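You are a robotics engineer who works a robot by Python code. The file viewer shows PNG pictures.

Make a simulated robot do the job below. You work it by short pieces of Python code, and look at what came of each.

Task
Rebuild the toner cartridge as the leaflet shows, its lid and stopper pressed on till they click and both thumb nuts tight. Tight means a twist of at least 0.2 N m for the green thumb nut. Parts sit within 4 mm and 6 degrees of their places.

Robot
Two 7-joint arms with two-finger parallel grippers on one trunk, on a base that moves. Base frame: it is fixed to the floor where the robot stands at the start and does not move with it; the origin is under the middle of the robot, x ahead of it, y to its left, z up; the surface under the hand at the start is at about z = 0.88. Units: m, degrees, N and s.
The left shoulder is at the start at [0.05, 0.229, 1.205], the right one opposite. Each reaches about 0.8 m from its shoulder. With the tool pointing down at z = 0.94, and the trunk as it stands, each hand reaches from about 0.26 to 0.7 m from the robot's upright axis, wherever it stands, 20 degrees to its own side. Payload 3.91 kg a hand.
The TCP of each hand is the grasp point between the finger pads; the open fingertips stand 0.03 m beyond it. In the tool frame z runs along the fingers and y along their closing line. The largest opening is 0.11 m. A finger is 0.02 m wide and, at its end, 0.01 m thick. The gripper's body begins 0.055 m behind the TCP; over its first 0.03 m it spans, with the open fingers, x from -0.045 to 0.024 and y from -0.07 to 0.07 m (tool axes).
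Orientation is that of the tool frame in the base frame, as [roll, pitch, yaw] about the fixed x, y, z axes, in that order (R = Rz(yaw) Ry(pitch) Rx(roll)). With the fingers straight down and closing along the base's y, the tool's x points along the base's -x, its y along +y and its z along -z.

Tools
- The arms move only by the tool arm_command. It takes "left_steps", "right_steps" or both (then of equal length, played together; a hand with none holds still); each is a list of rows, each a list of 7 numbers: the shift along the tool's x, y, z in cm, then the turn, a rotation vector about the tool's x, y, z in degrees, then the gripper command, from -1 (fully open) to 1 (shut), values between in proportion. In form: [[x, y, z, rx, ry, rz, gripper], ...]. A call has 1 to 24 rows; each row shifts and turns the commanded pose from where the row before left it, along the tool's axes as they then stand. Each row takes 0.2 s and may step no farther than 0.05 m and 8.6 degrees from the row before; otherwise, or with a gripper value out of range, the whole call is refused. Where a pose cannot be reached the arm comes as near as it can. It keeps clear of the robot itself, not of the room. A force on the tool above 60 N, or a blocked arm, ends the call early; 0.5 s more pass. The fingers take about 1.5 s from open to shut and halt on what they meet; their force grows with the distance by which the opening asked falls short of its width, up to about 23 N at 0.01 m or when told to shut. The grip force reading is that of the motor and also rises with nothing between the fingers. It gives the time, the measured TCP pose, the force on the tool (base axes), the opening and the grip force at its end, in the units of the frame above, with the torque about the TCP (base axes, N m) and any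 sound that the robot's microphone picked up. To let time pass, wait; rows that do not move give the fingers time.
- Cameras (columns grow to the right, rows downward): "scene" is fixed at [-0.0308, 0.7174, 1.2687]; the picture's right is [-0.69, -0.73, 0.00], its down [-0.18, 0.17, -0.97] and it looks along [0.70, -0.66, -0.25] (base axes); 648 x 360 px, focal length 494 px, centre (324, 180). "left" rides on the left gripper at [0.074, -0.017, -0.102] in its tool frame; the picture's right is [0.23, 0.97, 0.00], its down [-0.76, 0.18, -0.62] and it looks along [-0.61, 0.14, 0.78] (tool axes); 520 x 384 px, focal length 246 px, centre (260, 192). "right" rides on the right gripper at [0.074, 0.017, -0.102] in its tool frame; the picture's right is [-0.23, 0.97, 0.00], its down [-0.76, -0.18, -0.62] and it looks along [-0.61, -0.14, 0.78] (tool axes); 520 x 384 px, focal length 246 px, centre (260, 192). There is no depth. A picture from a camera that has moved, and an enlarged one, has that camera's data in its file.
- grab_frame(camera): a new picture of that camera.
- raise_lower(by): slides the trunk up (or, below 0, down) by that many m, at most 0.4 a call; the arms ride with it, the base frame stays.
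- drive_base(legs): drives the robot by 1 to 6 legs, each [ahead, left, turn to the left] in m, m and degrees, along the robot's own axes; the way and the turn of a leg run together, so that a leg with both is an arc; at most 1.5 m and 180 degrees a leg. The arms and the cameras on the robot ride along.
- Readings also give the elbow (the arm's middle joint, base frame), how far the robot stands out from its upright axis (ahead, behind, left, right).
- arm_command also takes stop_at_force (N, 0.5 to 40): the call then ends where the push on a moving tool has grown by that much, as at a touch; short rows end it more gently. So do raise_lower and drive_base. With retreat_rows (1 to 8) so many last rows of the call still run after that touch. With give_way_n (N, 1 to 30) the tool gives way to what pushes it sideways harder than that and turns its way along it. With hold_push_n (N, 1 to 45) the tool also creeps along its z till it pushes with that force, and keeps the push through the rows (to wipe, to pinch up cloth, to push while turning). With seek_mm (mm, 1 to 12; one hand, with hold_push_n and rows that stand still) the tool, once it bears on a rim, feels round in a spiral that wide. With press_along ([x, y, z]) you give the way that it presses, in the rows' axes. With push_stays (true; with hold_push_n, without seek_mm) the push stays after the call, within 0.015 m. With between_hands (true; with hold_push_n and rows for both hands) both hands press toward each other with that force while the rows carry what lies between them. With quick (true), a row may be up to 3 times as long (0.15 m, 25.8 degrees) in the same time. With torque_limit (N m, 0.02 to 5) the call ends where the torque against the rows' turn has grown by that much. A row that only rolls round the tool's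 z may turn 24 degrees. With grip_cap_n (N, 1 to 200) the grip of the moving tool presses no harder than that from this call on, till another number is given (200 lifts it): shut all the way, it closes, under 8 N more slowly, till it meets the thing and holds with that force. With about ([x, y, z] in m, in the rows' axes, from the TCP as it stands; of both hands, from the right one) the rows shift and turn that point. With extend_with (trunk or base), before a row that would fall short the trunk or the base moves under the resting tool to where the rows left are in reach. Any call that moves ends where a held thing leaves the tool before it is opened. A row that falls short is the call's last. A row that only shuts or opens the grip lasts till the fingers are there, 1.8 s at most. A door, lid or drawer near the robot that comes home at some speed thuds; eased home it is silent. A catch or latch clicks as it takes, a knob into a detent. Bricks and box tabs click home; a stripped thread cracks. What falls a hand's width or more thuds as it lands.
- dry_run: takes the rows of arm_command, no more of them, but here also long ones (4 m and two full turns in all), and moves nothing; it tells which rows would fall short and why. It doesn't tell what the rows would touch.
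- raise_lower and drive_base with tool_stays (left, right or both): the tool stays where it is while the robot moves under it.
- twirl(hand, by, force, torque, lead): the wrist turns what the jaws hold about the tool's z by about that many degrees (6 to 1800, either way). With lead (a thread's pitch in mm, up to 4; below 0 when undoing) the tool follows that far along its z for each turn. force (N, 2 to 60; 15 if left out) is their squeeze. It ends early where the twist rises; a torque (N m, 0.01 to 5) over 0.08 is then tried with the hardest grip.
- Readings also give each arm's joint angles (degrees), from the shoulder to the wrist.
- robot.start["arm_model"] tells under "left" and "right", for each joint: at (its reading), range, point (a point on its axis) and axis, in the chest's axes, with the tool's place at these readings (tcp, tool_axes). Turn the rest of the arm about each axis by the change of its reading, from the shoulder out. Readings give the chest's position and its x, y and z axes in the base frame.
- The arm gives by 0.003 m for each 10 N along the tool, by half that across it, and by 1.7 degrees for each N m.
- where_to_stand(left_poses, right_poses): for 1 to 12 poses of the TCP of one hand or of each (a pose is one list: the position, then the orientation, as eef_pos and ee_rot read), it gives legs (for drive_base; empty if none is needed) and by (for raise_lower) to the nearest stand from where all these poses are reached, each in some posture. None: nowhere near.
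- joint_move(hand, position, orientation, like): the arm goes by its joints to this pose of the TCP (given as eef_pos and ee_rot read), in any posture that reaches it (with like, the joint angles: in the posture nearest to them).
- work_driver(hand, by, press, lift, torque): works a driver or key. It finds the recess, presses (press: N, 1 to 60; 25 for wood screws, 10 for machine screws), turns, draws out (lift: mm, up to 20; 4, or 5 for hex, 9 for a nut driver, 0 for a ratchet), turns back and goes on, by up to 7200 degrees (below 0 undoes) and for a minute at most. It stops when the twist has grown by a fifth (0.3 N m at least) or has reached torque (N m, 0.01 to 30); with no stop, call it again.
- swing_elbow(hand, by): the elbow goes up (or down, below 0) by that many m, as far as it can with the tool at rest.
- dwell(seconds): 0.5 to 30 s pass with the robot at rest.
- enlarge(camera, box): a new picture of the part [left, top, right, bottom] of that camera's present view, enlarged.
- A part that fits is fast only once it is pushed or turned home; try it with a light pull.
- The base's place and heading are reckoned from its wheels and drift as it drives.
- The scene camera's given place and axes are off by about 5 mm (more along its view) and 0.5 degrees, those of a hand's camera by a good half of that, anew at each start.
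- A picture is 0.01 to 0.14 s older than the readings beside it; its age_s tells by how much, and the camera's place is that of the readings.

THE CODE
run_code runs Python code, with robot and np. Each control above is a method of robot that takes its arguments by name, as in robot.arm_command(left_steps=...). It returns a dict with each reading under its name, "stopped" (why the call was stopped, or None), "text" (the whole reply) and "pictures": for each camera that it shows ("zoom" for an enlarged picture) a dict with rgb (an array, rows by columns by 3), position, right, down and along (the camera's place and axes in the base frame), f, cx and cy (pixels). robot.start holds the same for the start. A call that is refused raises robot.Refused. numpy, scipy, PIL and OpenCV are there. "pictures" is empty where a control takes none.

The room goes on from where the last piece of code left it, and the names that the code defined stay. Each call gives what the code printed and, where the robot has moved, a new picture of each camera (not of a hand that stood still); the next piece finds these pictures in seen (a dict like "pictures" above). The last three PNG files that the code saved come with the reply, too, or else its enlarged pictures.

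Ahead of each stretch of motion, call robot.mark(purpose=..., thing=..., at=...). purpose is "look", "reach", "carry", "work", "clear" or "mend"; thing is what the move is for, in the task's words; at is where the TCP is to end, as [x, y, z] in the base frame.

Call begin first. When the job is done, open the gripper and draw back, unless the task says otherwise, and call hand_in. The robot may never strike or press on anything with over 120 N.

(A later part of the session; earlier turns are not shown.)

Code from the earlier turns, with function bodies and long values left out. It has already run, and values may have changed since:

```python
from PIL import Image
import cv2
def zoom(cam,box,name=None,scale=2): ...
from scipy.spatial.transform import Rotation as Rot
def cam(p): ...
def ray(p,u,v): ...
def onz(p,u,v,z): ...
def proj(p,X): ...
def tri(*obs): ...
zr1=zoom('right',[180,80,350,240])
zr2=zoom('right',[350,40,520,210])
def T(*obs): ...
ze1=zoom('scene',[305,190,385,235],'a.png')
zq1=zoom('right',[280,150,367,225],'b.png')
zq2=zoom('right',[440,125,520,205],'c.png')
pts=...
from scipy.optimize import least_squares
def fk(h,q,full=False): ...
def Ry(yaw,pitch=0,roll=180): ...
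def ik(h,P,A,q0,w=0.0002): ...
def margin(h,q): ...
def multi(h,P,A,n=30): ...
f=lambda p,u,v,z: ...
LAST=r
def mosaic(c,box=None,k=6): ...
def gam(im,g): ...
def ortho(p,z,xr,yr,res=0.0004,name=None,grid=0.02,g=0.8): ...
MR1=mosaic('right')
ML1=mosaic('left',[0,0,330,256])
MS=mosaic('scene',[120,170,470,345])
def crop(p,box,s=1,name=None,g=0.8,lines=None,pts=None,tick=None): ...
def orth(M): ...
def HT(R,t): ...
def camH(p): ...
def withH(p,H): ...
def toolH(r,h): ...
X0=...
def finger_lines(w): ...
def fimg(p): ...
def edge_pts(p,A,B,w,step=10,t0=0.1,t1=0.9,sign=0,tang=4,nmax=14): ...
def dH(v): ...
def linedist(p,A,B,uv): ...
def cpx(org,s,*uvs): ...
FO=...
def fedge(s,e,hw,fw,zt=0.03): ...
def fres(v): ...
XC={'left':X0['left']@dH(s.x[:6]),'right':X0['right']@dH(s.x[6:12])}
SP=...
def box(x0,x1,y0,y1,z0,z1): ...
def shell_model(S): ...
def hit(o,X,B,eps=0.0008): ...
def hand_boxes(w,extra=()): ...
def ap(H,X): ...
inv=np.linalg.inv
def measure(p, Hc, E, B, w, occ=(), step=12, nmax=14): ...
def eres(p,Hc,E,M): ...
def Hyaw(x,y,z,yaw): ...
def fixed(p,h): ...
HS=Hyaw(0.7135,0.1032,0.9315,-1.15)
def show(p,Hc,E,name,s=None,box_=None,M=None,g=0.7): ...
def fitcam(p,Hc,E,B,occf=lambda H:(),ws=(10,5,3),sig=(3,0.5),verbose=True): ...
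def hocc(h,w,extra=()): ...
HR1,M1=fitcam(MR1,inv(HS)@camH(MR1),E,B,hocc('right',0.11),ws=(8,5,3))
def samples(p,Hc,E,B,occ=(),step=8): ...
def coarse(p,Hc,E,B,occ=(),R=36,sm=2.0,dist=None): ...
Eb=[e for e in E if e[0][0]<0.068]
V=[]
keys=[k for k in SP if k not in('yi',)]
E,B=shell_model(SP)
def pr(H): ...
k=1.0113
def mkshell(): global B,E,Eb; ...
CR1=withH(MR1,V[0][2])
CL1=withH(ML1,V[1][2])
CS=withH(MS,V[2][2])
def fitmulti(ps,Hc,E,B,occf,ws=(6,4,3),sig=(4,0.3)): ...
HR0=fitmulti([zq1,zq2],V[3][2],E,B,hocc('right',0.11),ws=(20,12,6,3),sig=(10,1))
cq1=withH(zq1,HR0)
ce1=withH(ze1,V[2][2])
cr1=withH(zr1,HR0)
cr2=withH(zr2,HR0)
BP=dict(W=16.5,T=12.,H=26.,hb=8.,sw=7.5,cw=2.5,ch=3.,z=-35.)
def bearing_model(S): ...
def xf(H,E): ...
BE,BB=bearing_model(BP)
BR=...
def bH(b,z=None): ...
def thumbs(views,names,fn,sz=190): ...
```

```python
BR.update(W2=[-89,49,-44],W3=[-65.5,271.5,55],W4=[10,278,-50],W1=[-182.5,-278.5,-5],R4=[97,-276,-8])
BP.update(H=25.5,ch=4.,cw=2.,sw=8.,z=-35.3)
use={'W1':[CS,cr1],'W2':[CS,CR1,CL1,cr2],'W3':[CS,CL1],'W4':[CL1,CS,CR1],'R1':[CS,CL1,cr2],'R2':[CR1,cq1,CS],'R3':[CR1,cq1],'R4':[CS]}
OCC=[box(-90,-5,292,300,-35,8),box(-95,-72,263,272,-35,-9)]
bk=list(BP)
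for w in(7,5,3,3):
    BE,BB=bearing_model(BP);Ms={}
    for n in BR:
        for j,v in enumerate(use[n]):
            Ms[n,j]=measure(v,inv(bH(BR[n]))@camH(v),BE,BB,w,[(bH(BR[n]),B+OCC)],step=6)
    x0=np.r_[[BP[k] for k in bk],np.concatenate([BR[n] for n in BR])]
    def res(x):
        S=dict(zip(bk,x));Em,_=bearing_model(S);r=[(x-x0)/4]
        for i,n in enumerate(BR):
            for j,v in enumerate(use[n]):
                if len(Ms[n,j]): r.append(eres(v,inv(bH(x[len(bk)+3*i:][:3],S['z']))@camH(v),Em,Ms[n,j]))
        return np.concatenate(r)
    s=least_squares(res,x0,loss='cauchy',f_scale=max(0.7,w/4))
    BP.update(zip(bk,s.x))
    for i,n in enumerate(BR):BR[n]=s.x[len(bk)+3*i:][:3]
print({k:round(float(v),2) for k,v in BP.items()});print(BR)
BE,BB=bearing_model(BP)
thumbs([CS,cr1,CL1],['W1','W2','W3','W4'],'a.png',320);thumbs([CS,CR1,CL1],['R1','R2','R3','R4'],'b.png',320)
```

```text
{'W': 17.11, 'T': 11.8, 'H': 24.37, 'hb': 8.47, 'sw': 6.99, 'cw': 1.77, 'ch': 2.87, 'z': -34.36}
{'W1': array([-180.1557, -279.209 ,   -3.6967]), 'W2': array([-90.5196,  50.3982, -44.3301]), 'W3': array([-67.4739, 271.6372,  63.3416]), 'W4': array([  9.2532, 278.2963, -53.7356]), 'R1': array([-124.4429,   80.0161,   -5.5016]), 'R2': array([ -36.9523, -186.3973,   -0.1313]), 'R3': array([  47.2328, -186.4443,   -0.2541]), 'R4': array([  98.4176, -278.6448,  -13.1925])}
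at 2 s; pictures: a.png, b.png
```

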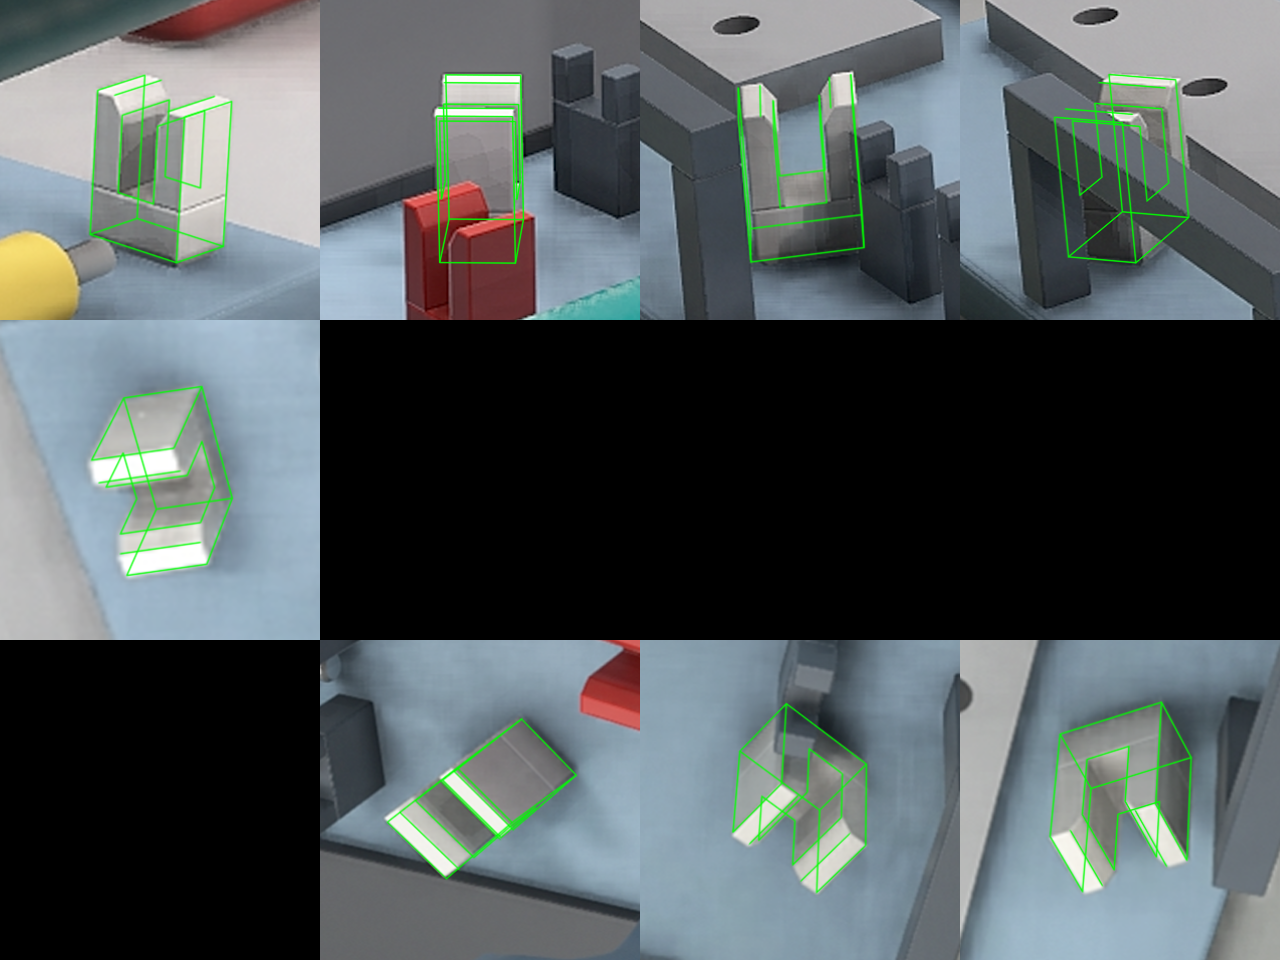

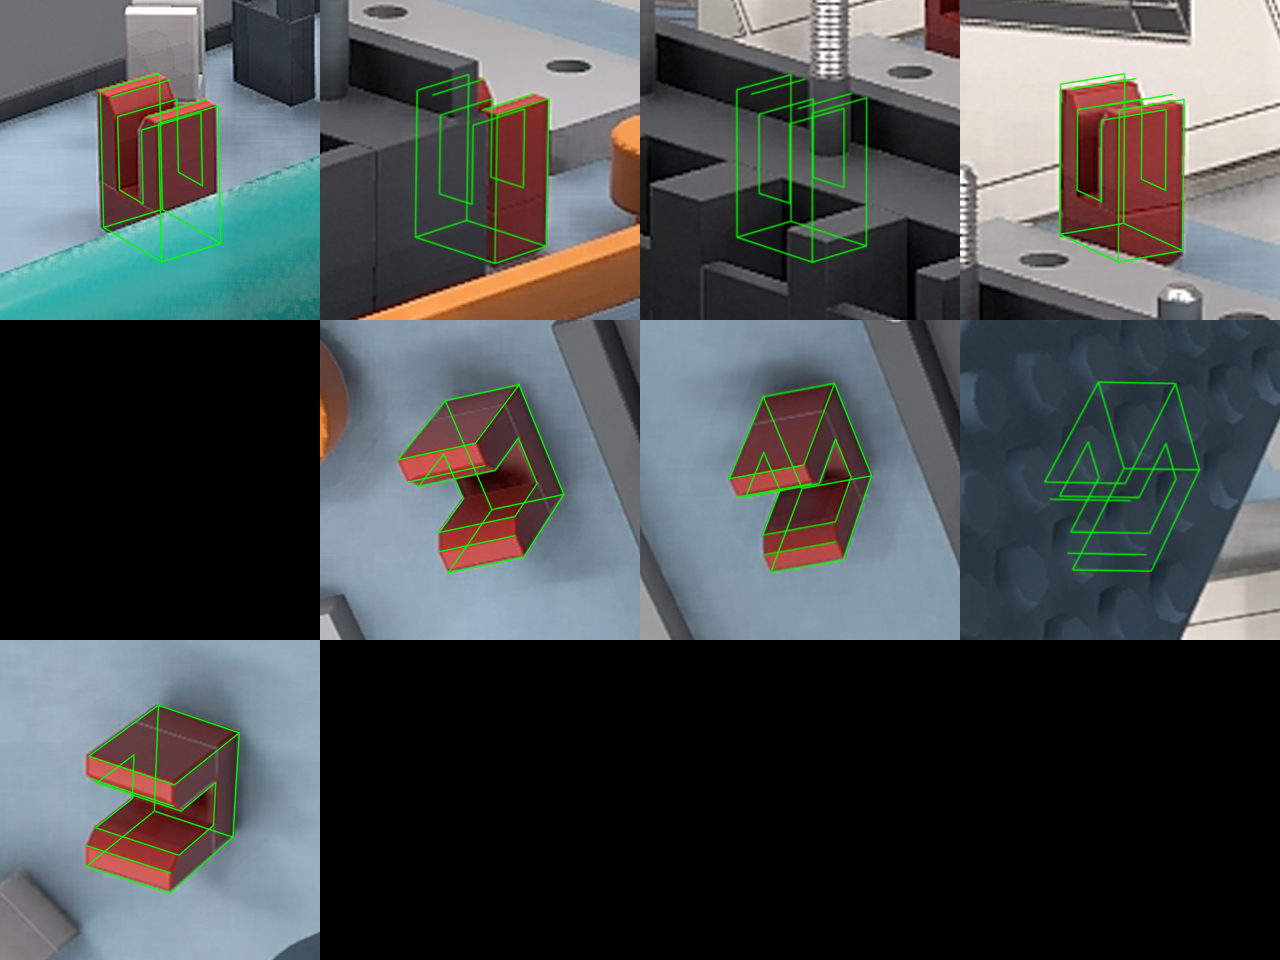

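```python
from scipy.spatial.transform import Slerp
BP.update(W=17.,T=12.,H=25.,z=-35.);BE,BB=bearing_model(BP)
HS=Hyaw(0.7146,0.1063,0.929,-1.16)
def TP(x,y,ztip,yaw,pitch=0,roll=0):
    "tool pose in the shell frame from the fingertips' place (mm)"
    R=Ry(yaw)@Rot.from_euler('xy',[roll,pitch],degrees=True).as_matrix()
    return HT(R,np.array([x,y,ztip])/1000-R[:,2]*0.03)
def tip(H): 
    e=Rot.from_matrix(H[:3,:3]).as_euler('xyz',degrees=True)
    return np.r_[(H[:3,3]+H[:3,2]*0.03)*1000,e[2]%360,(e[0]%360)-180,e[1]].round(2)
def G(w): return float(np.clip(1-w/55.,-1,1))
def lerpH(A,Bm,t):
    rv=Rot.from_matrix(A[:3,:3].T@Bm[:3,:3]).as_rotvec()
    return HT(A[:3,:3]@Rot.from_rotvec(rv*t).as_matrix(),A[:3,3]*(1-t)+Bm[:3,3]*t)
def path(W,blend=0.025):
    D=[W[0]]
    for i in range(1,len(W)):
        A,Bm=D[-1],W[i]
        if i<len(W)-1:
            L1=np.linalg.norm(W[i][:3,3]-W[i-1][:3,3]);L2=np.linalg.norm(W[i+1][:3,3]-W[i][:3,3])
            P=lerpH(W[i],W[i-1],min(0.45,blend/max(L1,1e-6)));Q=lerpH(W[i],W[i+1],min(0.45,blend/max(L2,1e-6)))
            D+=[lerpH(A,P,t) for t in np.linspace(0,1,30)[1:]]
            D+=[lerpH(lerpH(P,Bm,t),lerpH(Bm,Q,t),t) for t in np.linspace(0,1,16)[1:]]
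        else: D+=[lerpH(A,Bm,t) for t in np.linspace(0,1,30)[1:]]
    return D
def cost(D,v,wr):
    return np.r_[0,np.cumsum([max(np.linalg.norm(b[:3,3]-a[:3,3])/v,np.degrees(Rot.from_matrix(a[:3,:3].T@b[:3,:3]).magnitude())/wr,1e-9) for a,b in zip(D,D[1:])])]
def ease(n):
    w=np.minimum(1,np.minimum(np.arange(n)+1,n-np.arange(n))/2.2);return np.cumsum(w)/w.sum(),w.sum()
def nrows(c):
    n=1
    while ease(n)[1]/min(1,(n+1)//2/2.2)<c:n+=1
    return n
def mkrows(W,g,v=0.04,wr=8.2,n=None,blend=0.025):
    D=path(W,blend);c=cost(D,v,wr);n=n or nrows(c[-1]);rows=[];prev=W[0]
    for k,s in enumerate(ease(n)[0]*c[-1]):
        j=min(max(np.searchsorted(c,s),1),len(D)-1);H=lerpH(D[j-1],D[j],np.clip((s-c[j-1])/(c[j]-c[j-1]),0,1));d=inv(prev)@H;prev=H
        gg=g if np.isscalar(g) else g((k+1)/n,H)
        rows.append([float(x) for x in np.r_[d[:3,3]*100,np.degrees(Rot.from_matrix(d[:3,:3]).as_rotvec()),gg]])
    return rows
TS={h:inv(HS)@fixed(p,h)@inv(XC[h]) for h,p in(('left',ML1),('right',MR1))}
for h in TS:
    Hr=inv(HS)@toolH(LAST,h);print(h,tip(TS[h]),tip(Hr));TS[h]=lerpH(TS[h],Hr,0.5)
GR={'left':-1.,'right':-1.};LOG=[]
def brief(r,hs=('left','right')):
    print('t',r['t'],'stopped',r['stopped'])
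    for h in hs: print(' ',h,'read',tip(inv(HS)@toolH(r,h)),'est',tip(TS[h]),'F',r[h+'_ft_force'],'T',r[h+'_ft_torque'],'w',r[h+'_grip_width'],'gf',r[h+'_gripper_force'],'q',r[h+'_joint angles'])
    known=('t:','left_','right_','trunk','robot x','stands','chest')
    ex=[l for l in r['text'].split('\n') if not l.startswith(known)]
    if ex:print(' ',ex)
def send(rows,**kw):
    global LAST
    n=len(next(iter(rows.values())))
    for i in range(0,n,24):
        r=robot.arm_command(**{h+'_steps':rows[h][i:i+24] for h in rows},**kw);LAST=r
        for h in rows:
            for row in rows[h][i:i+24]: TS[h]=TS[h]@HT(Rot.from_rotvec(np.radians(row[3:6])).as_matrix(),np.array(row[:3])/100);GR[h]=row[6]
        LOG.append(({h:TS[h].copy() for h in TS},{k:v for k,v in r.items() if k!='pictures'}))
        if r['stopped']:break
    brief(r,list(rows));return r
def plan(moves,v=0.04,wr=8.2,blend=0.025):
    n=max(nrows(cost(path([TS[h]]+W,blend),v,wr)[-1]) for h,(W,g) in moves.items())
    return {h:mkrows([TS[h]]+W,GR[h] if g is None else g,n=n,blend=blend) for h,(W,g) in moves.items()}
def go(h,W,g=None,v=0.04,wr=8.2,blend=0.025,**kw): return send(plan({h:(W,g)},v,wr,blend),**kw)
def dry(rows):
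    t=robot.dry_run(**{h+'_steps':rows[h][:24] for h in rows})['text'];print(len(next(iter(rows.values()))),'rows:',t)
def mark(purpose,thing,H): robot.mark(purpose=purpose,thing=thing,at=[round(float(x),4) for x in (HS@H)[:3,3]])
def pose6(H):
    Hb=HS@H;return [float(x) for x in Hb[:3,3]],[float(x) for x in Rot.from_matrix(Hb[:3,:3]).as_euler('xyz',degrees=True)]
rowsR=plan({'right':([TP(-180,-279,70,86.3)],G(26))});dry(rowsR)
hovW2=TP(-90.5+2.8,50.4+2.9,70,225.7)
CH=Hyaw(*LAST['chest position'],0.155)
Hc_=inv(CH)@HS@hovW2
q,e,er=ik('left',Hc_[:3,3],Hc_[:3,:3],np.array([88,22,-97,80,91,-82,0.]));print(q,e,er,fk('left',q,True)[2][3])
q0=np.array(LAST['left_joint angles'])
for t in np.linspace(0,1,7):
    P_,A_,pp=fk('left',q0+(q-q0)*t,True);print(ap(CH,P_),ap(CH,pp[3]),A_[:,2])
```

```text
left [-208.49  248.52  199.26  181.38    0.04   -0.02] [-209.36  247.71  198.9   181.36    0.      0.  ]
right [-68.27 -57.81 196.11 181.37  -0.01   0.01] [-68.96 -56.91 195.3  181.36  -0.     0.  ]
13 rows: every row is in reach
[ 97.9165  17.9914 -97.7656  89.6662  97.6017 -84.7892 115.1888] 9.661867204531722e-06 0.018692157081996046 [0.3485 0.3058 0.0388]
[0.5113 0.3584 1.159 ] [0.3207 0.5881 1.3845] [-0.0001  0.0001 -1.    ]
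[0.5287 0.4662 1.1609] [0.2435 0.6455 1.3212] [ 0.1192 -0.1843 -0.9756]
[0.5406 0.5026 1.11  ] [0.2274 0.6689 1.2227] [ 0.1645 -0.4149 -0.8948]
[0.5754 0.4466 1.0528] [0.2803 0.6549 1.1382] [ 0.0894 -0.6007 -0.7944]
[0.6084 0.3297 1.0284] [0.3756 0.6057 1.1101] [-0.0786 -0.6245 -0.7771]
[0.6165 0.2163 1.0258] [0.4664 0.5294 1.1518] [-0.1718 -0.412  -0.8948]
[0.628  0.1614 1.029 ] [0.5103 0.4368 1.2436] [-0.0002 -0.     -1.    ]
at 2 s; pictures: scene
```

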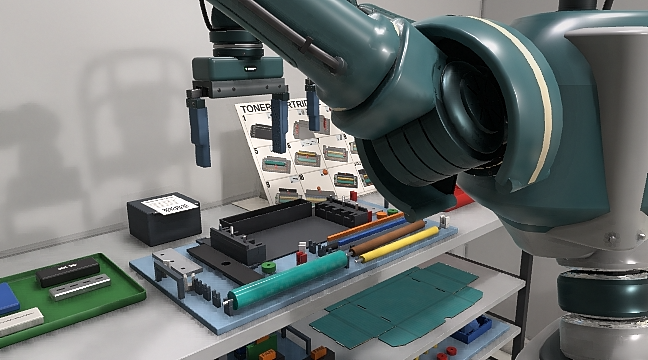

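```python
mark("reach","white bearing (front right)",TP(-180,-279,70,86.3))
r=send(rowsR)
mark("reach","white bearing (middle)",hovW2)
p_,o_=pose6(hovW2)
r=robot.joint_move(hand='left',position=p_,orientation=o_,like=[float(x) for x in q]);LAST=r;TS['left']=hovW2.copy();brief(r)
print(r['chest position'])
```

```text
t 5.1 stopped None
  right read [-179.87 -277.61   69.2    86.56   -0.1     0.2 ] est [-180.  -279.    70.    86.3    0.     0. ] F [-0.8, -0.4, -0.6] T [0.01, 0.02, 0.01] w 0.0262 gf 0.1 q [92.5, 72.7, -89.9, 123.5, -88.2, 91.8, -34.2]
  ["right joints allow a turn about the tool's z of: [200.0, -130.0]"]
Traceback (most recent call last):
  File "code26", line 6, in <module>
    r=robot.joint_move(hand='left',position=p_,orientation=o_,like=[float(x) for x in q]);LAST=r;TS['left']=hovW2.copy();brief(r)
Refused: it found no way there; nothing moved
at 5 s; pictures: scene, right
```

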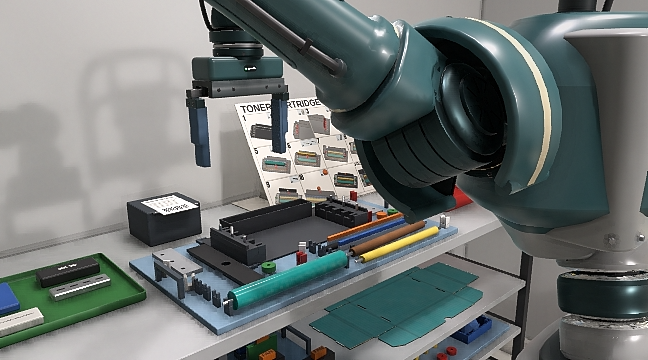

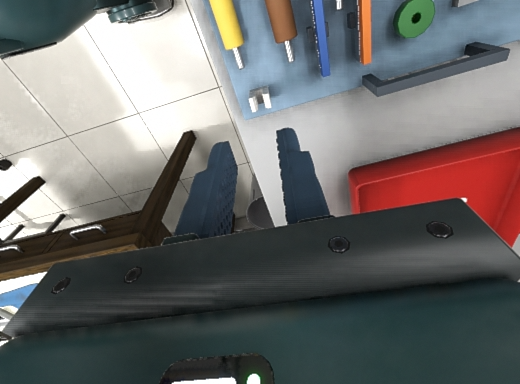

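```python
MRw1=mosaic('right',[180,30,340,190]);MRw1['T']=TS['right'].copy();MRw1['w']=0.0262
b=BR['W3'];yawW3=b[2]+90
sh=np.array([np.cos(np.radians(yawW3)),np.sin(np.radians(yawW3))])*-8
hov=TP(b[0]+sh[0],b[1]+sh[1],100,yawW3)
Hc_=inv(CH)@HS@hov
q,e,er=ik('left',Hc_[:3,3],Hc_[:3,:3],np.array([88,40,-90,100,91,-85,0.]));print(q,e,er,fk('left',q,True)[2][3])
for t in np.linspace(0,1,7):
    P_,A_,pp=fk('left',q0+(q-q0)*t,True);print(ap(CH,P_),ap(CH,pp[3]),A_[:,2])
mark("reach","white bearing (left, by the tray handle)",hov)
p_,o_=pose6(hov)
r=robot.joint_move(hand='left',position=p_,orientation=o_,like=[float(x) for x in q]);LAST=r;TS['left']=hov.copy();brief(r)
print(r['chest position'])
```

```text
[ 94.9462  47.3412 -89.0447  92.688   93.5739 -94.431   17.5398] 1.119666234895159e-06 0.002607027168185139 [0.274  0.4433 0.0197]
[0.5113 0.3584 1.159 ] [0.3207 0.5881 1.3845] [-0.0001  0.0001 -1.    ]
[0.5263 0.4659 1.172 ] [0.2473 0.6341 1.3451] [ 0.1098 -0.0781 -0.9909]
[0.5271 0.5296 1.1417] [0.2154 0.6619 1.2744] [ 0.1572 -0.213  -0.9643]
[0.5459 0.5311 1.0897] [0.235  0.669  1.2028] [ 0.1347 -0.3506 -0.9268]
[0.5835 0.482  1.0506] [0.2963 0.655  1.1611] [ 0.0495 -0.4037 -0.9135]
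[0.6233 0.417  1.0401] [0.3734 0.6221 1.1682] [-0.0299 -0.2936 -0.9555]
[0.6597 0.3755 1.059 ] [0.4355 0.5742 1.2245] [ 0. -0. -1.]
t 9.6 stopped None
  left read [-60.97 268.23 100.4  153.66   0.1    0.2 ] est [-60.32 268.05 100.   153.34   0.     0.  ] F [-0.6, 0.4, -0.1] T [0.03, -0.01, -0.01] w 0.1099 gf 0.1 q [91.8, 47.2, -84.6, 92.5, 91.6, -96.5, 17.7]
  right read [-179.57 -277.9    69.4    86.56   -0.1     0.2 ] est [-180.  -279.    70.    86.3    0.     0. ] F [-0.2, -0.5, -0.2] T [0.01, 0.0, 0.0] w 0.0262 gf 0.1 q [93.1, 72.7, -90.7, 123.5, -88.2, 91.4, -34.2]
[0.1617, 0.13, 1.2054]
at 10 s; pictures: scene, left, 120_zoom.png, 121_zoom.png, 122_zoom.png
```

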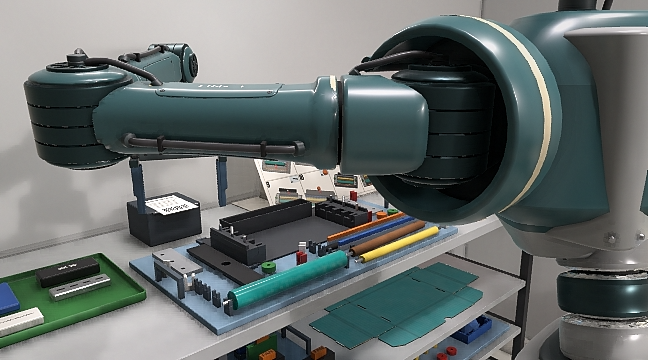

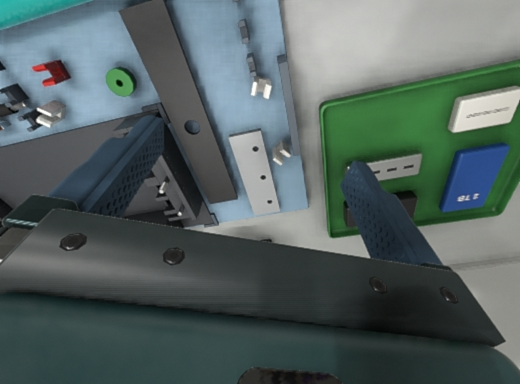

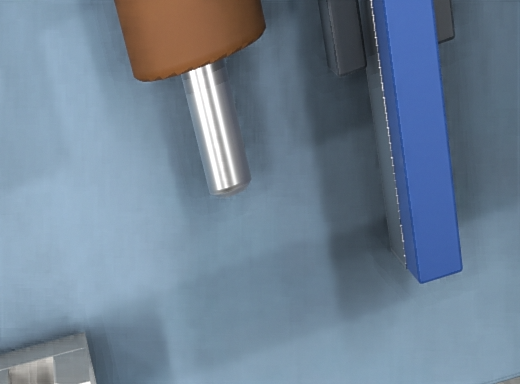

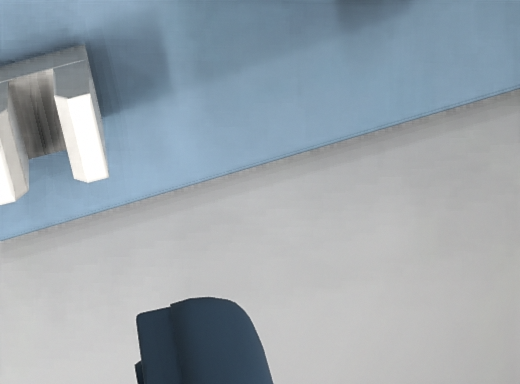

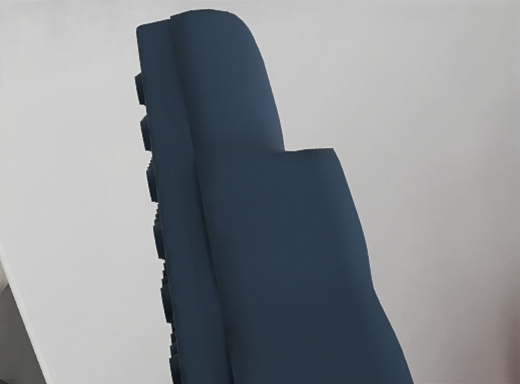

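```python
ML2=mosaic('left',[60,30,330,230]);ML2['T']=TS['left'].copy()
def box_edges(x0,x1,y0,y1,z0,z1,top=True,vert=True,bot=False):
    E=[];c=[(x0,y0),(x1,y0),(x1,y1),(x0,y1)]
    for i in range(4):
        a,b=c[i],c[(i+1)%4]
        if top:E.append((np.array([*a,z1])/1000,np.array([*b,z1])/1000))
        if bot:E.append((np.array([*a,z0])/1000,np.array([*b,z0])/1000))
        if vert:E.append((np.array([*a,z0])/1000,np.array([*a,z1])/1000))
    return E
WP=dict(z=-35.,tx0=-204.,tx1=116.,ty=300.,y0=0.,hx0=-88.,hx1=0.,hy0=292.,hy1=300.,hz=3.,hb=6.,cy0=264.5,cy1=272.5,dy0=19.5,dy1=27.5,cx=-173.,cp=28.,cw=7.,cs=3.5,cz=-13.)
def world_model(S):
    E=[];B=[];z=S['z'];y0=S['y0']
    def ed(a,b): E.append((np.array(a)/1000.,np.array(b)/1000.))
    for s in(-1,1):
        for xa,xb in((S['tx0']+5,-140),(-140,-95),(10,S['tx1']-5)): ed((xa,y0+s*S['ty'],z),(xb,y0+s*S['ty'],z))
        for ya,yb in((170,230),(230,295)): ed((S['tx1'],y0+s*ya,z),(S['tx1'],y0+s*yb,z))
        a,b=y0+s*S['hy0'],y0+s*S['hy1']
        E+=box_edges(S['hx0'],S['hx1'],a,b,S['hz']-S['hb'],S['hz'],vert=False)
        B.append(box(S['hx0'],S['hx1'],a,b,S['hz']-S['hb'],S['hz']))
        for xa,xb in((S['hx0'],S['hx0']+8),(S['hx1']-8,S['hx1'])): B.append(box(xa,xb,a,b,z,S['hz']));E+=box_edges(xa,xb,a,b,z,S['hz']-S['hb'],top=False)
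    for a,b in((S['cy0'],S['cy1']),(S['dy0'],S['dy1'])):
        for i in range(4):
            c=S['cx']+i*S['cp'];B.append(box(c-S['cw'],c+S['cw'],a,b,z,S['cz']-7));E+=box_edges(c-S['cw'],c+S['cw'],a,b,z,S['cz'],top=False)
            for s in(-1,1): B.append(box(c+s*S['cs'],c+s*S['cw'],a,b,z,S['cz']));E+=box_edges(c+s*S['cs'],c+s*S['cw'],a,b,z,S['cz'],vert=False)
    return E,B
WE,WB=world_model(WP)
def bears(names): 
    E=[];O=[]
    for n in names: E+=xf(bH(BR[n]),BE);O.append((inv(bH(BR[n])),BB))
    return E,O
e2,o2=bears(['W2','W3','W4','R1'])
H=TS['left']@XC['left'];of=lambda H:hocc('left',0.11)(H)+o2
H,info=coarse(ML2,H,Eb+e2,B,of(H));print(info)
H,M=fitcam(ML2,H,E+e2,B+WB,of,ws=(8,5,3));print(tip(H@inv(XC['left'])),tip(TS['left']));CL2=withH(ML2,H)
show(ML2,H,E+e2+WE,'a.png',box_=[0,0,1620,1200])
show(ML1,camH(CL1),WE,'b.png',box_=[300,200,1900,1400])
```

```text
(np.int64(-5), np.int64(3), np.float64(3.1))
n 165 inl 139 med 0.57 dv [-0.86 -1.32 -1.73 -0.34  0.24 -0.25]
[-61.91 269.06 100.64 153.69  -0.11   0.32] [-60.32 268.05 100.   153.34   0.     0.  ]
at 10 s; pictures: a.png, b.png
```

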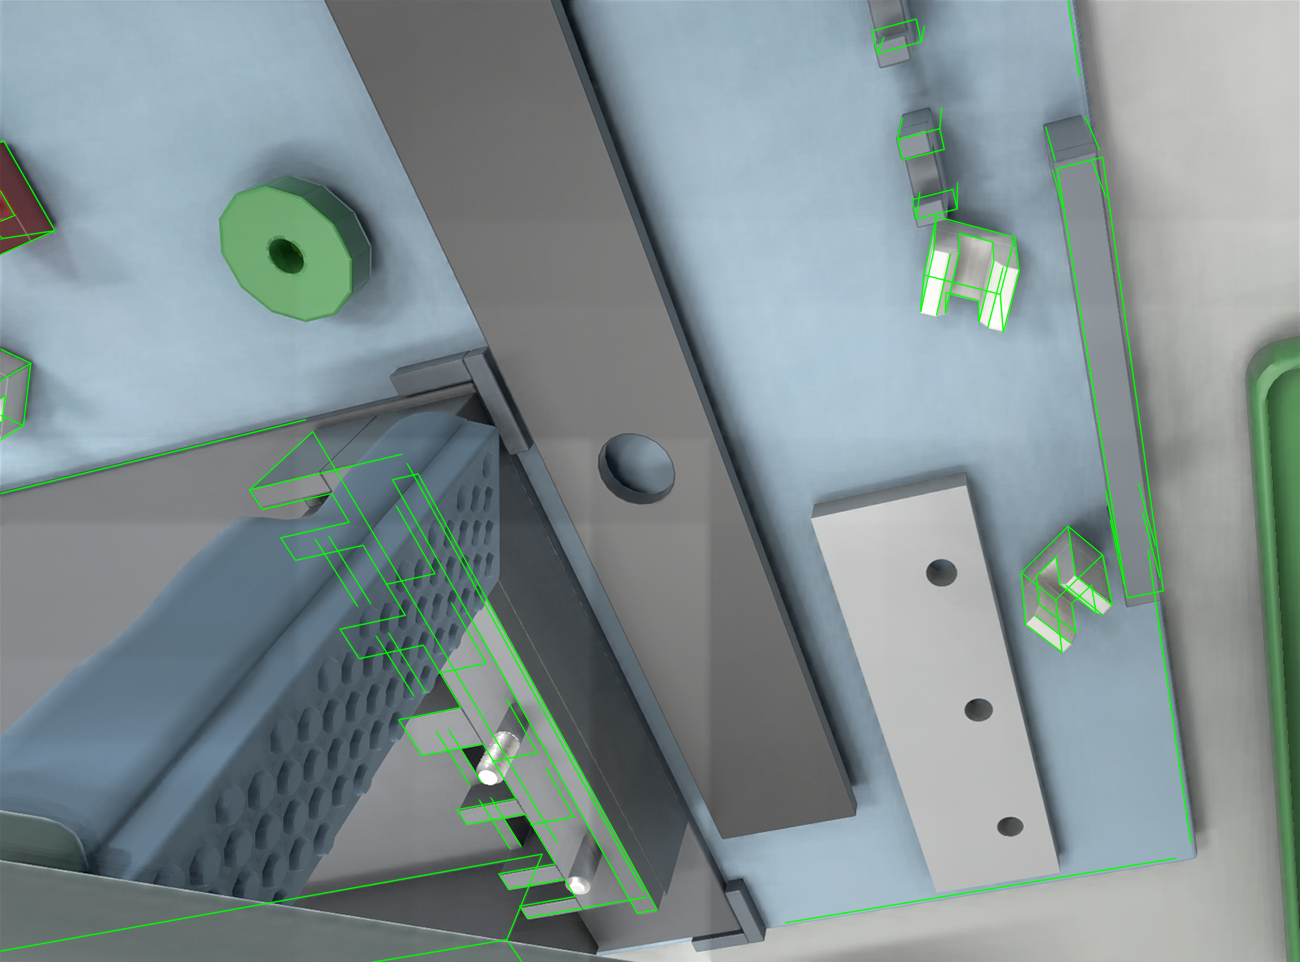

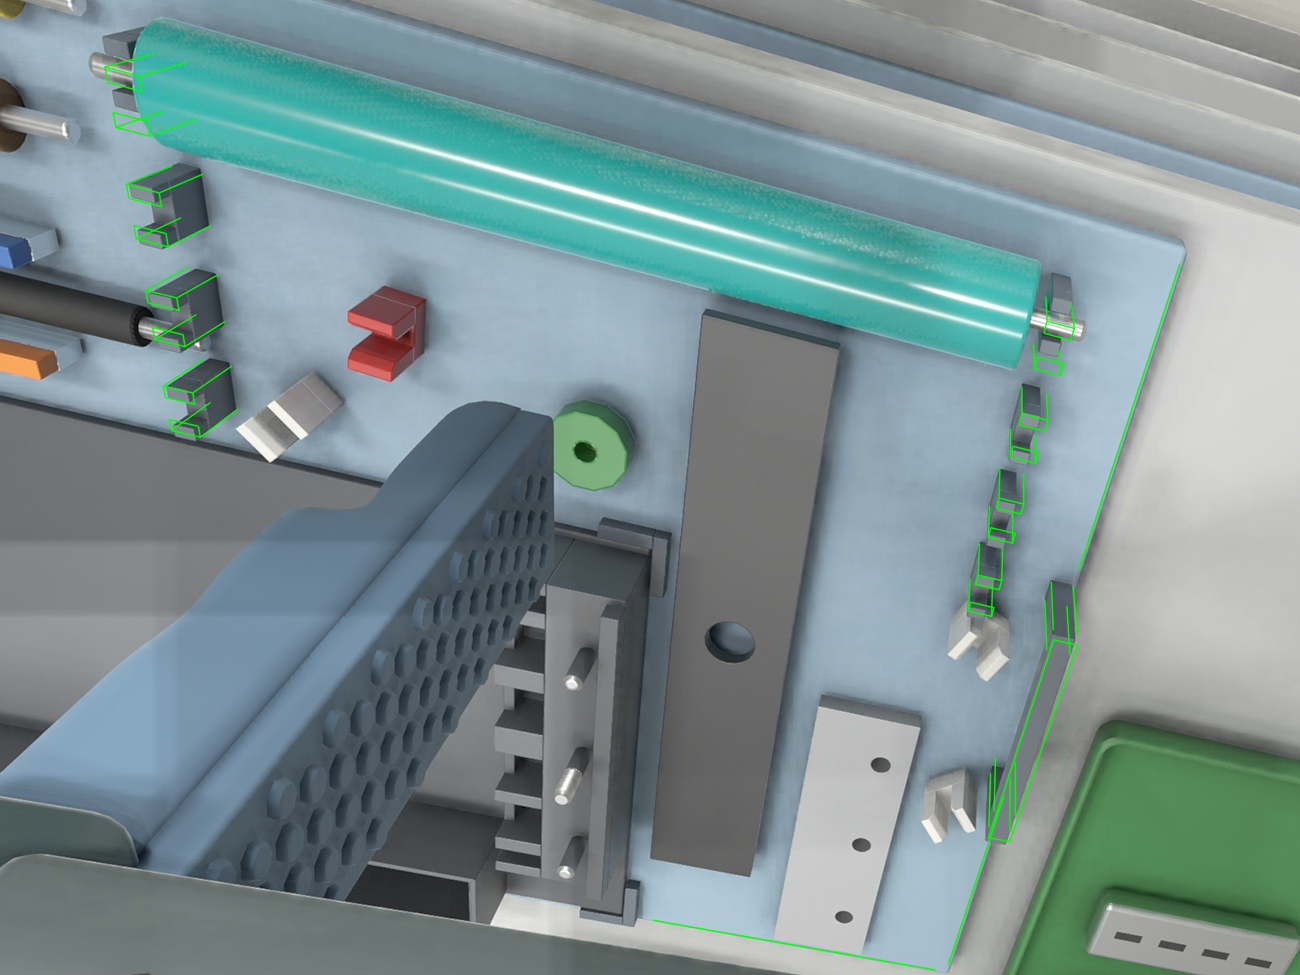

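```python
WP=dict(z=-35.,tx0=-204.,tx1=116.,ty=300.,y0=0.,hx0=-88.,hx1=1.,hy0=292.,hy1=300.,hz=3.,hb=6.,cy0=265.5,cy1=271.5,dy0=20.5,dy1=26.5,c0=-177.,c1=-144.,c2=-114.,c3=-87.,cw=8.,cs=3.7,cz=-13.)
def world_model(S):
    E=[];B=[];z=S['z'];y0=S['y0']
    def ed(a,b): E.append((np.array(a)/1000.,np.array(b)/1000.))
    for s in(-1,1):
        for xa,xb in((S['tx0']+5,-140),(-140,-95),(10,S['tx1']-5)): ed((xa,y0+s*S['ty'],z),(xb,y0+s*S['ty'],z))
        for ya,yb in((170,230),(230,295)): ed((S['tx1'],y0+s*ya,z),(S['tx1'],y0+s*yb,z))
        a,b=y0+s*S['hy0'],y0+s*S['hy1']
        E+=box_edges(S['hx0'],S['hx1'],a,b,S['hz']-S['hb'],S['hz'],vert=False)
        B.append(box(S['hx0'],S['hx1'],a,b,S['hz']-S['hb'],S['hz']))
        for xa,xb in((S['hx0'],S['hx0']+8),(S['hx1']-8,S['hx1'])): B.append(box(xa,xb,a,b,z,S['hz']));E+=box_edges(xa,xb,a,b,z,S['hz']-S['hb'],top=False)
    for a,b in((S['cy0'],S['cy1']),(S['dy0'],S['dy1'])):
        for i in range(4):
            c=S['c%d'%i];B.append(box(c-S['cw'],c+S['cw'],a,b,z,S['cz']-7));E+=box_edges(c-S['cw'],c+S['cw'],a,b,z,S['cz'],top=False)
            for s in(-1,1): B.append(box(c+s*S['cs'],c+s*S['cw'],a,b,z,S['cz']));E+=box_edges(c+s*S['cs'],c+s*S['cw'],a,b,z,S['cz'],vert=False)
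    return E,B
DRUM=box(-193,-161,35,257,-35,-1)
views=[(CS,None),(CL1,'left'),(CL2,'left'),(CR1,'right'),(cr1,'right'),(cr2,'right')]
wk=list(WP);names=['W1','W2','W3','W4','R1','R2','R3']
for w in(8,5,3,3):
    WE,WB=world_model(WP);e2,o2=bears(names);x0=np.r_[[WP[k] for k in wk],np.concatenate([BR[n] for n in names])];nw=len(x0)
    Ms=[measure(v,camH(v),E+WE+e2,B+WB+[DRUM],w,o2+(hocc(h,0.11)(camH(v)) if h else []),step=8) for v,h in views]
    def res(x):
        Em=E+world_model(dict(zip(wk,x)))[0]
        for i,n in enumerate(names):Em=Em+xf(bH(x[len(wk)+3*i:][:3],x[0]),BE)
        r=[(x[:nw]-x0)/4]
        for i,(v,h) in enumerate(views):
            d=x[nw+6*min(i,4):][:6];r+=[eres(v,camH(v)@dH(d),Em,Ms[i]),d[:3]/3,d[3:]/0.3]
        return np.concatenate(r)
    s=least_squares(res,np.r_[x0,np.zeros(30)],loss='cauchy',f_scale=max(0.7,w/4),max_nfev=12)
    WP.update(zip(wk,s.x));BP['z']=WP['z']
    for i,n in enumerate(names):BR[n]=s.x[len(wk)+3*i:][:3]
    for i,(v,h) in enumerate(views): v.update({k:a for k,a in withH(v,camH(v)@dH(s.x[nw+6*min(i,4):][:6])).items() if k!='rgb'})
print({k:round(float(v),2) for k,v in WP.items()});print(BR)
WE,WB=world_model(WP);e2,o2=bears(names)
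print(tip(camH(CL2)@inv(XC['left'])))
for v,p,h in((CL1,ML1,'left'),(CL2,ML2,'left'),(CR1,MR1,'right'),(cr1,zr1,'right')):print(h,pr(fixed(p,h)@inv(camH(v))))
show(CL2,camH(CL2),WE+e2,'a.png',box_=[1000,0,1600,900]);show(CS,camH(CS),WE+e2,'b.png',box_=[100,500,800,900])
```

```text
{'z': -35.18, 'tx0': -204.0, 'tx1': 116.08, 'ty': 299.42, 'y0': 0.38, 'hx0': -88.08, 'hx1': 3.61, 'hy0': 290.47, 'hy1': 298.12, 'hz': 0.28, 'hb': 6.0, 'cy0': 263.8, 'cy1': 269.44, 'dy0': 21.29, 'dy1': 26.89, 'c0': -178.35, 'c1': -144.3, 'c2': -115.22, 'c3': -88.15, 'cw': 7.86, 'cs': 4.15, 'cz': -12.15}
{'W1': array([-179.9418, -279.6006,   -2.2548]), 'W2': array([-90.3507,  50.4726, -44.4819]), 'W3': array([-67.1079, 270.9714,  64.2904]), 'W4': array([  8.8639, 277.5657, -53.2274]), 'R1': array([-123.7472,   80.1731,   -5.4357]), 'R2': array([ -36.8068, -186.6483,    0.4802]), 'R3': array([  47.3784, -186.5932,    0.439 ]), 'R4': array([  98.4176, -278.6448,  -13.1925])}
[-60.74 269.31  98.98 153.58   0.42   0.29]
left [715.97 105.52 929.18  -0.02   0.09  -1.16]
left [714.98 106.87 927.44   0.33   0.03  -1.15]
right [714.42 107.16 930.44  -0.01   0.47  -1.14]
right [714.3  105.81 927.03   0.04   0.57  -1.18]
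at 10 s; pictures: a.png, b.png
```

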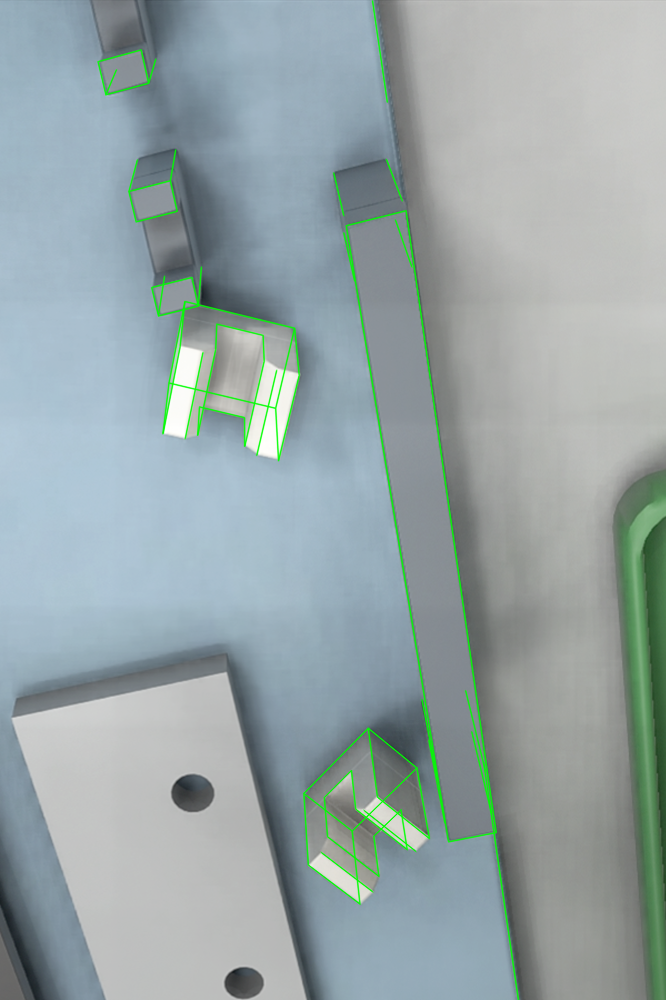

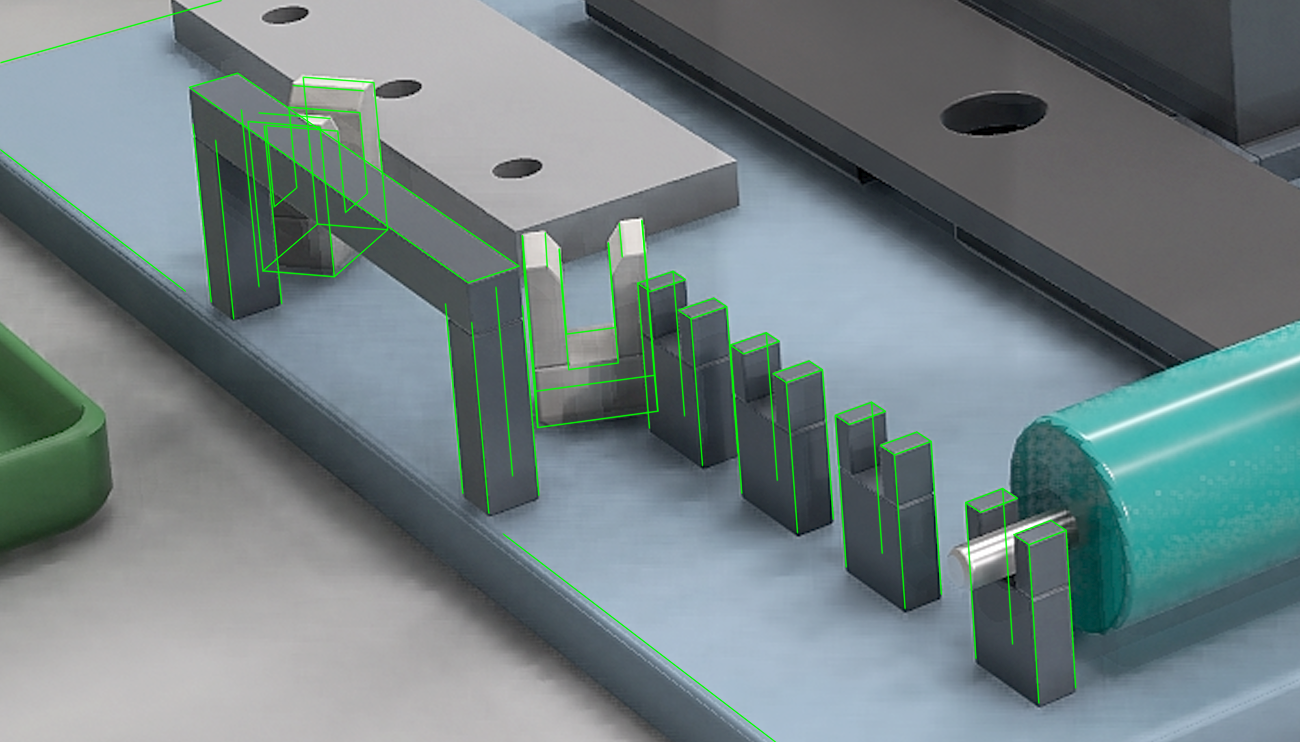

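```python
pt=withH(MRw1,XC['right'])
crop(pt,[60,540,800,960],1.7,'a.png',lines=finger_lines(0.0262)+[(a,b,(255,0,0)) for a,b in finger_lines(0.0262+0.0046)],g=0.5)
```

```text
at 10 s; pictures: a.png
```

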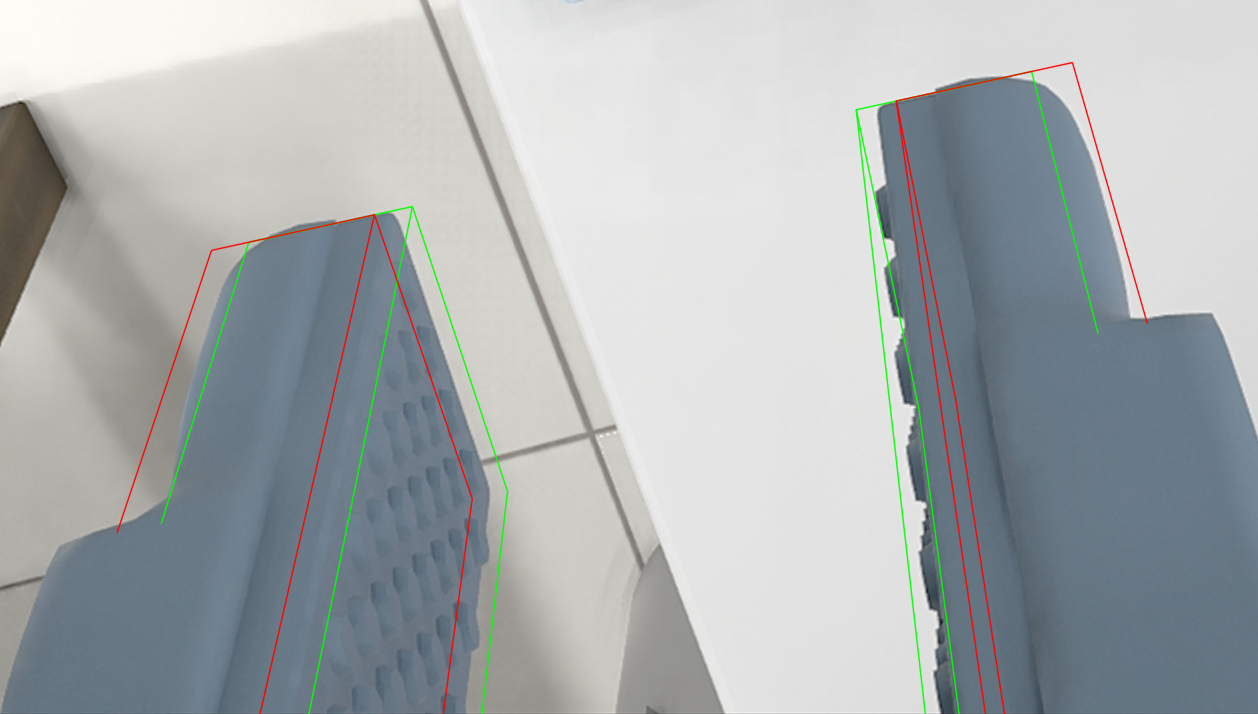

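```python
FO=[f if len(f)==6 else (*f,0.055) for f in FO]
FO+=[('right',MRw1,-1,'tip',cpx((60,540),1.7,(402,226),(485,478)),0.0131),('right',MRw1,-1,'top',cpx((60,540),1.7,(350,219),(385,213)),0.0131),
     ('right',MRw1,1,'tip',cpx((60,540),1.7,(878,122),(884,178)),0.0131),('right',MRw1,1,'top',cpx((60,540),1.7,(895,101),(930,94)),0.0131)]
def light(p): return {k:v for k,v in p.items() if k not in('rgb','_f')}
# views: hand, picture header, edge list, measurements, camera guess, tool pose(s) as read in the base frame, xy sigma
CAL=[]
def addcal(h,p,Hc,Em,M,reads,sxy=0.8): CAL.append(dict(h=h,p=light(p),Hc=Hc.copy(),E=(np.array([e[0] for e in Em]),np.array([e[1] for e in Em])),M=M,reads=reads,sxy=sxy))
Eall=E+WE+e2
for v,p,h,r,sxy in((CL1,ML1,'left',ML1['rd'],0.8),(CL2,ML2,'left',LAST,0.8),(CR1,MR1,'right',MR1['rd'],0.8),(cr1,zr1,'right',robot.start,4)):
    addcal(h,v,camH(v),Eall,measure(v,camH(v),Eall,B+WB+[DRUM],3,o2+hocc(h,0.11)(camH(v))),[toolH(r,h),camH(p)@inv(X0[h])],sxy)
def eres2(p,Hc,EE,M):
    k=M[:,0].astype(int);q=withH(p,Hc);a=proj(q,EE[0][k]);b=proj(q,EE[1][k])
    t=b-a;t/=np.linalg.norm(t,axis=1)[:,None];d=M[:,1:3]-a
    return d[:,1]*t[:,0]-d[:,0]*t[:,1]
def rob(r,c=1.0): return np.sign(r)*c*np.sqrt(np.log1p((r/c)**2))
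def vec(H): return np.r_[H[:3,3]*1000,np.degrees(Rot.from_matrix(H[:3,:3]).as_rotvec())]
FT=dict(hw=1.,fw=0.)
def calibrate(verbose=True):
    global HS
    HS0=HS.copy();n=len(CAL);XA=dict(XC)
    def res(v):
        X={'left':XA['left']@dH(v[:6]),'right':XA['right']@dH(v[6:12])};r=[];Hs=HS0@dH(v[14:20])
        for h,p,s,e,uv,hw in FO: r.append(rob(linedist(withH(p,X[h]),*fedge(s,e,hw+v[12]/1000,0.01+v[13]/1000),uv)/(4 if e=='near' else 1.5),2))
        for h in X: r.append(vec(inv(X0[h])@X[h])/[3,3,3,.35,.35,.35])
        r.append([v[12]/3,v[13]/0.5]);r.append(Rot.from_matrix(Hs[:3,:3]).as_euler('xyz',degrees=True)[:2]/0.05)
        for i,c in enumerate(CAL):
            Hc=c['Hc']@dH(v[20+6*i:26+6*i]);r.append(rob(eres2(c['p'],Hc,c['E'],c['M']))/1.5)
            Tt=Hs@Hc@inv(X[c['h']])
            for Hr in c['reads']: r.append(vec(inv(Hr)@Tt)/[c['sxy'],c['sxy'],0.8,0.1,0.1,0.1*c['sxy']/0.8])
        return np.concatenate(r)
    v0=np.zeros(20+6*n);v0[12]=FT['hw'];v0[13]=FT['fw']
    s=least_squares(res,v0,max_nfev=15);v=s.x
    XC['left']=XA['left']@dH(v[:6]);XC['right']=XA['right']@dH(v[6:12]);HS=HS0@dH(v[14:20]);FT.update(hw=v[12],fw=v[13])
    for i,c in enumerate(CAL):c['Hc']=c['Hc']@dH(v[20+6*i:26+6*i])
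    if verbose:
        sd=np.sqrt(np.diag(inv(s.jac.T@s.jac)))
        print('HS',pr(HS),sd[14:20].round(2),FT)
        for j,h in enumerate(XC):print(h,XC[h][:3,3]*1000,vec(inv(X0[h])@XC[h]).round(2),sd[6*j:6*j+6].round(2))
        for c in CAL[-6:]:print(c['h'],tip(c['Hc']@inv(XC[c['h']])),[vec(inv(Hr)@HS@c['Hc']@inv(XC[c['h']])).round(1) for Hr in c['reads']])
calibrate()
```

```text
HS [717.68 106.04 925.76   0.01  -0.02  -1.14] [0.42 0.37 0.44 0.04 0.04 0.06] {'hw': np.float64(0.5716457040270535), 'fw': np.float64(-0.3126716086543712)}
left [ 71.5425 -16.7857 -97.6074] [-0.29 -1.06  4.77  0.15  0.02 -0.3 ] [0.18 0.19 0.33 0.07 0.07 0.04]
right [ 68.5602  17.5038 -98.7266] [1.62 1.63 5.49 0.15 0.36 0.08] [0.2  0.21 0.35 0.07 0.07 0.04]
left [-212.27  248.72  202.71  181.39   -0.04   -0.04] [array([-0. ,  0.7, -0.6, -0.1,  0. , -0. ]), array([ 0.9, -0.1, -0.2, -0.1,  0. , -0. ])]
left [-63.01 269.71 103.09 153.61   0.27   0.15] [array([-0.3,  1.6,  0.5,  0.1,  0. ,  0. ]), array([-0.2,  0.4, -0.9,  0.1, -0.1, -0. ])]
right [-71.92 -58.18 198.19 181.34   0.06  -0.01] [array([-0. , -1.5,  0.4,  0. , -0. ,  0. ]), array([ 0.6, -0.6,  1.2,  0.1, -0. ,  0. ])]
right [-230.61 -191.2   198.49  181.22    0.     -0.01] [array([-2.1,  2. ,  0.1, -0. , -0. ,  0. ]), array([ 0.3,  0.2, -0.5, -0. , -0. , -0. ])]
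at 10 s; pictures: none, as the robot has not moved
```

```python
TS['left']=CAL[1]['Hc']@inv(XC['left']);TS['right']=inv(HS)@toolH(LAST,'right')
def grasp_pose(n,yaw,ztip,dx=0,dy=0):
    b=BR[n];R=Ry(yaw);o=R@np.array([dx,dy,0]);return TP(b[0]+o[0],b[1]+o[1],ztip,yaw)
yawW3=BR['W3'][2]+90
gW3=lambda z:grasp_pose('W3',yawW3,z,-9,-0.3)
print(tip(gW3(8)),gW3(8)[:3,1])
mark("reach","white bearing (left, by the tray handle)",gW3(-16.7))
r=go('left',[gW3(6)],G(19.5),v=0.02)
```

```text
[-59.13 266.8    8.   154.29   0.     0.  ] [0.4338 0.901  0.    ]
t 11.5 stopped None
  left read [-60.09 266.08   5.49 154.14  -0.18  -0.31] est [-59.13 266.8    6.   154.29   0.     0.  ] F [0.7, -1.0, -0.2] T [0.0, 0.0, 0.0] w 0.0197 gf 0.0 q [84.9, 46.4, -91.4, 91.5, 86.3, -85.2, 18.2]
  ["left joints allow a turn about the tool's z of: [190.0, -150.0]"]
at 11 s; pictures: scene, left
```

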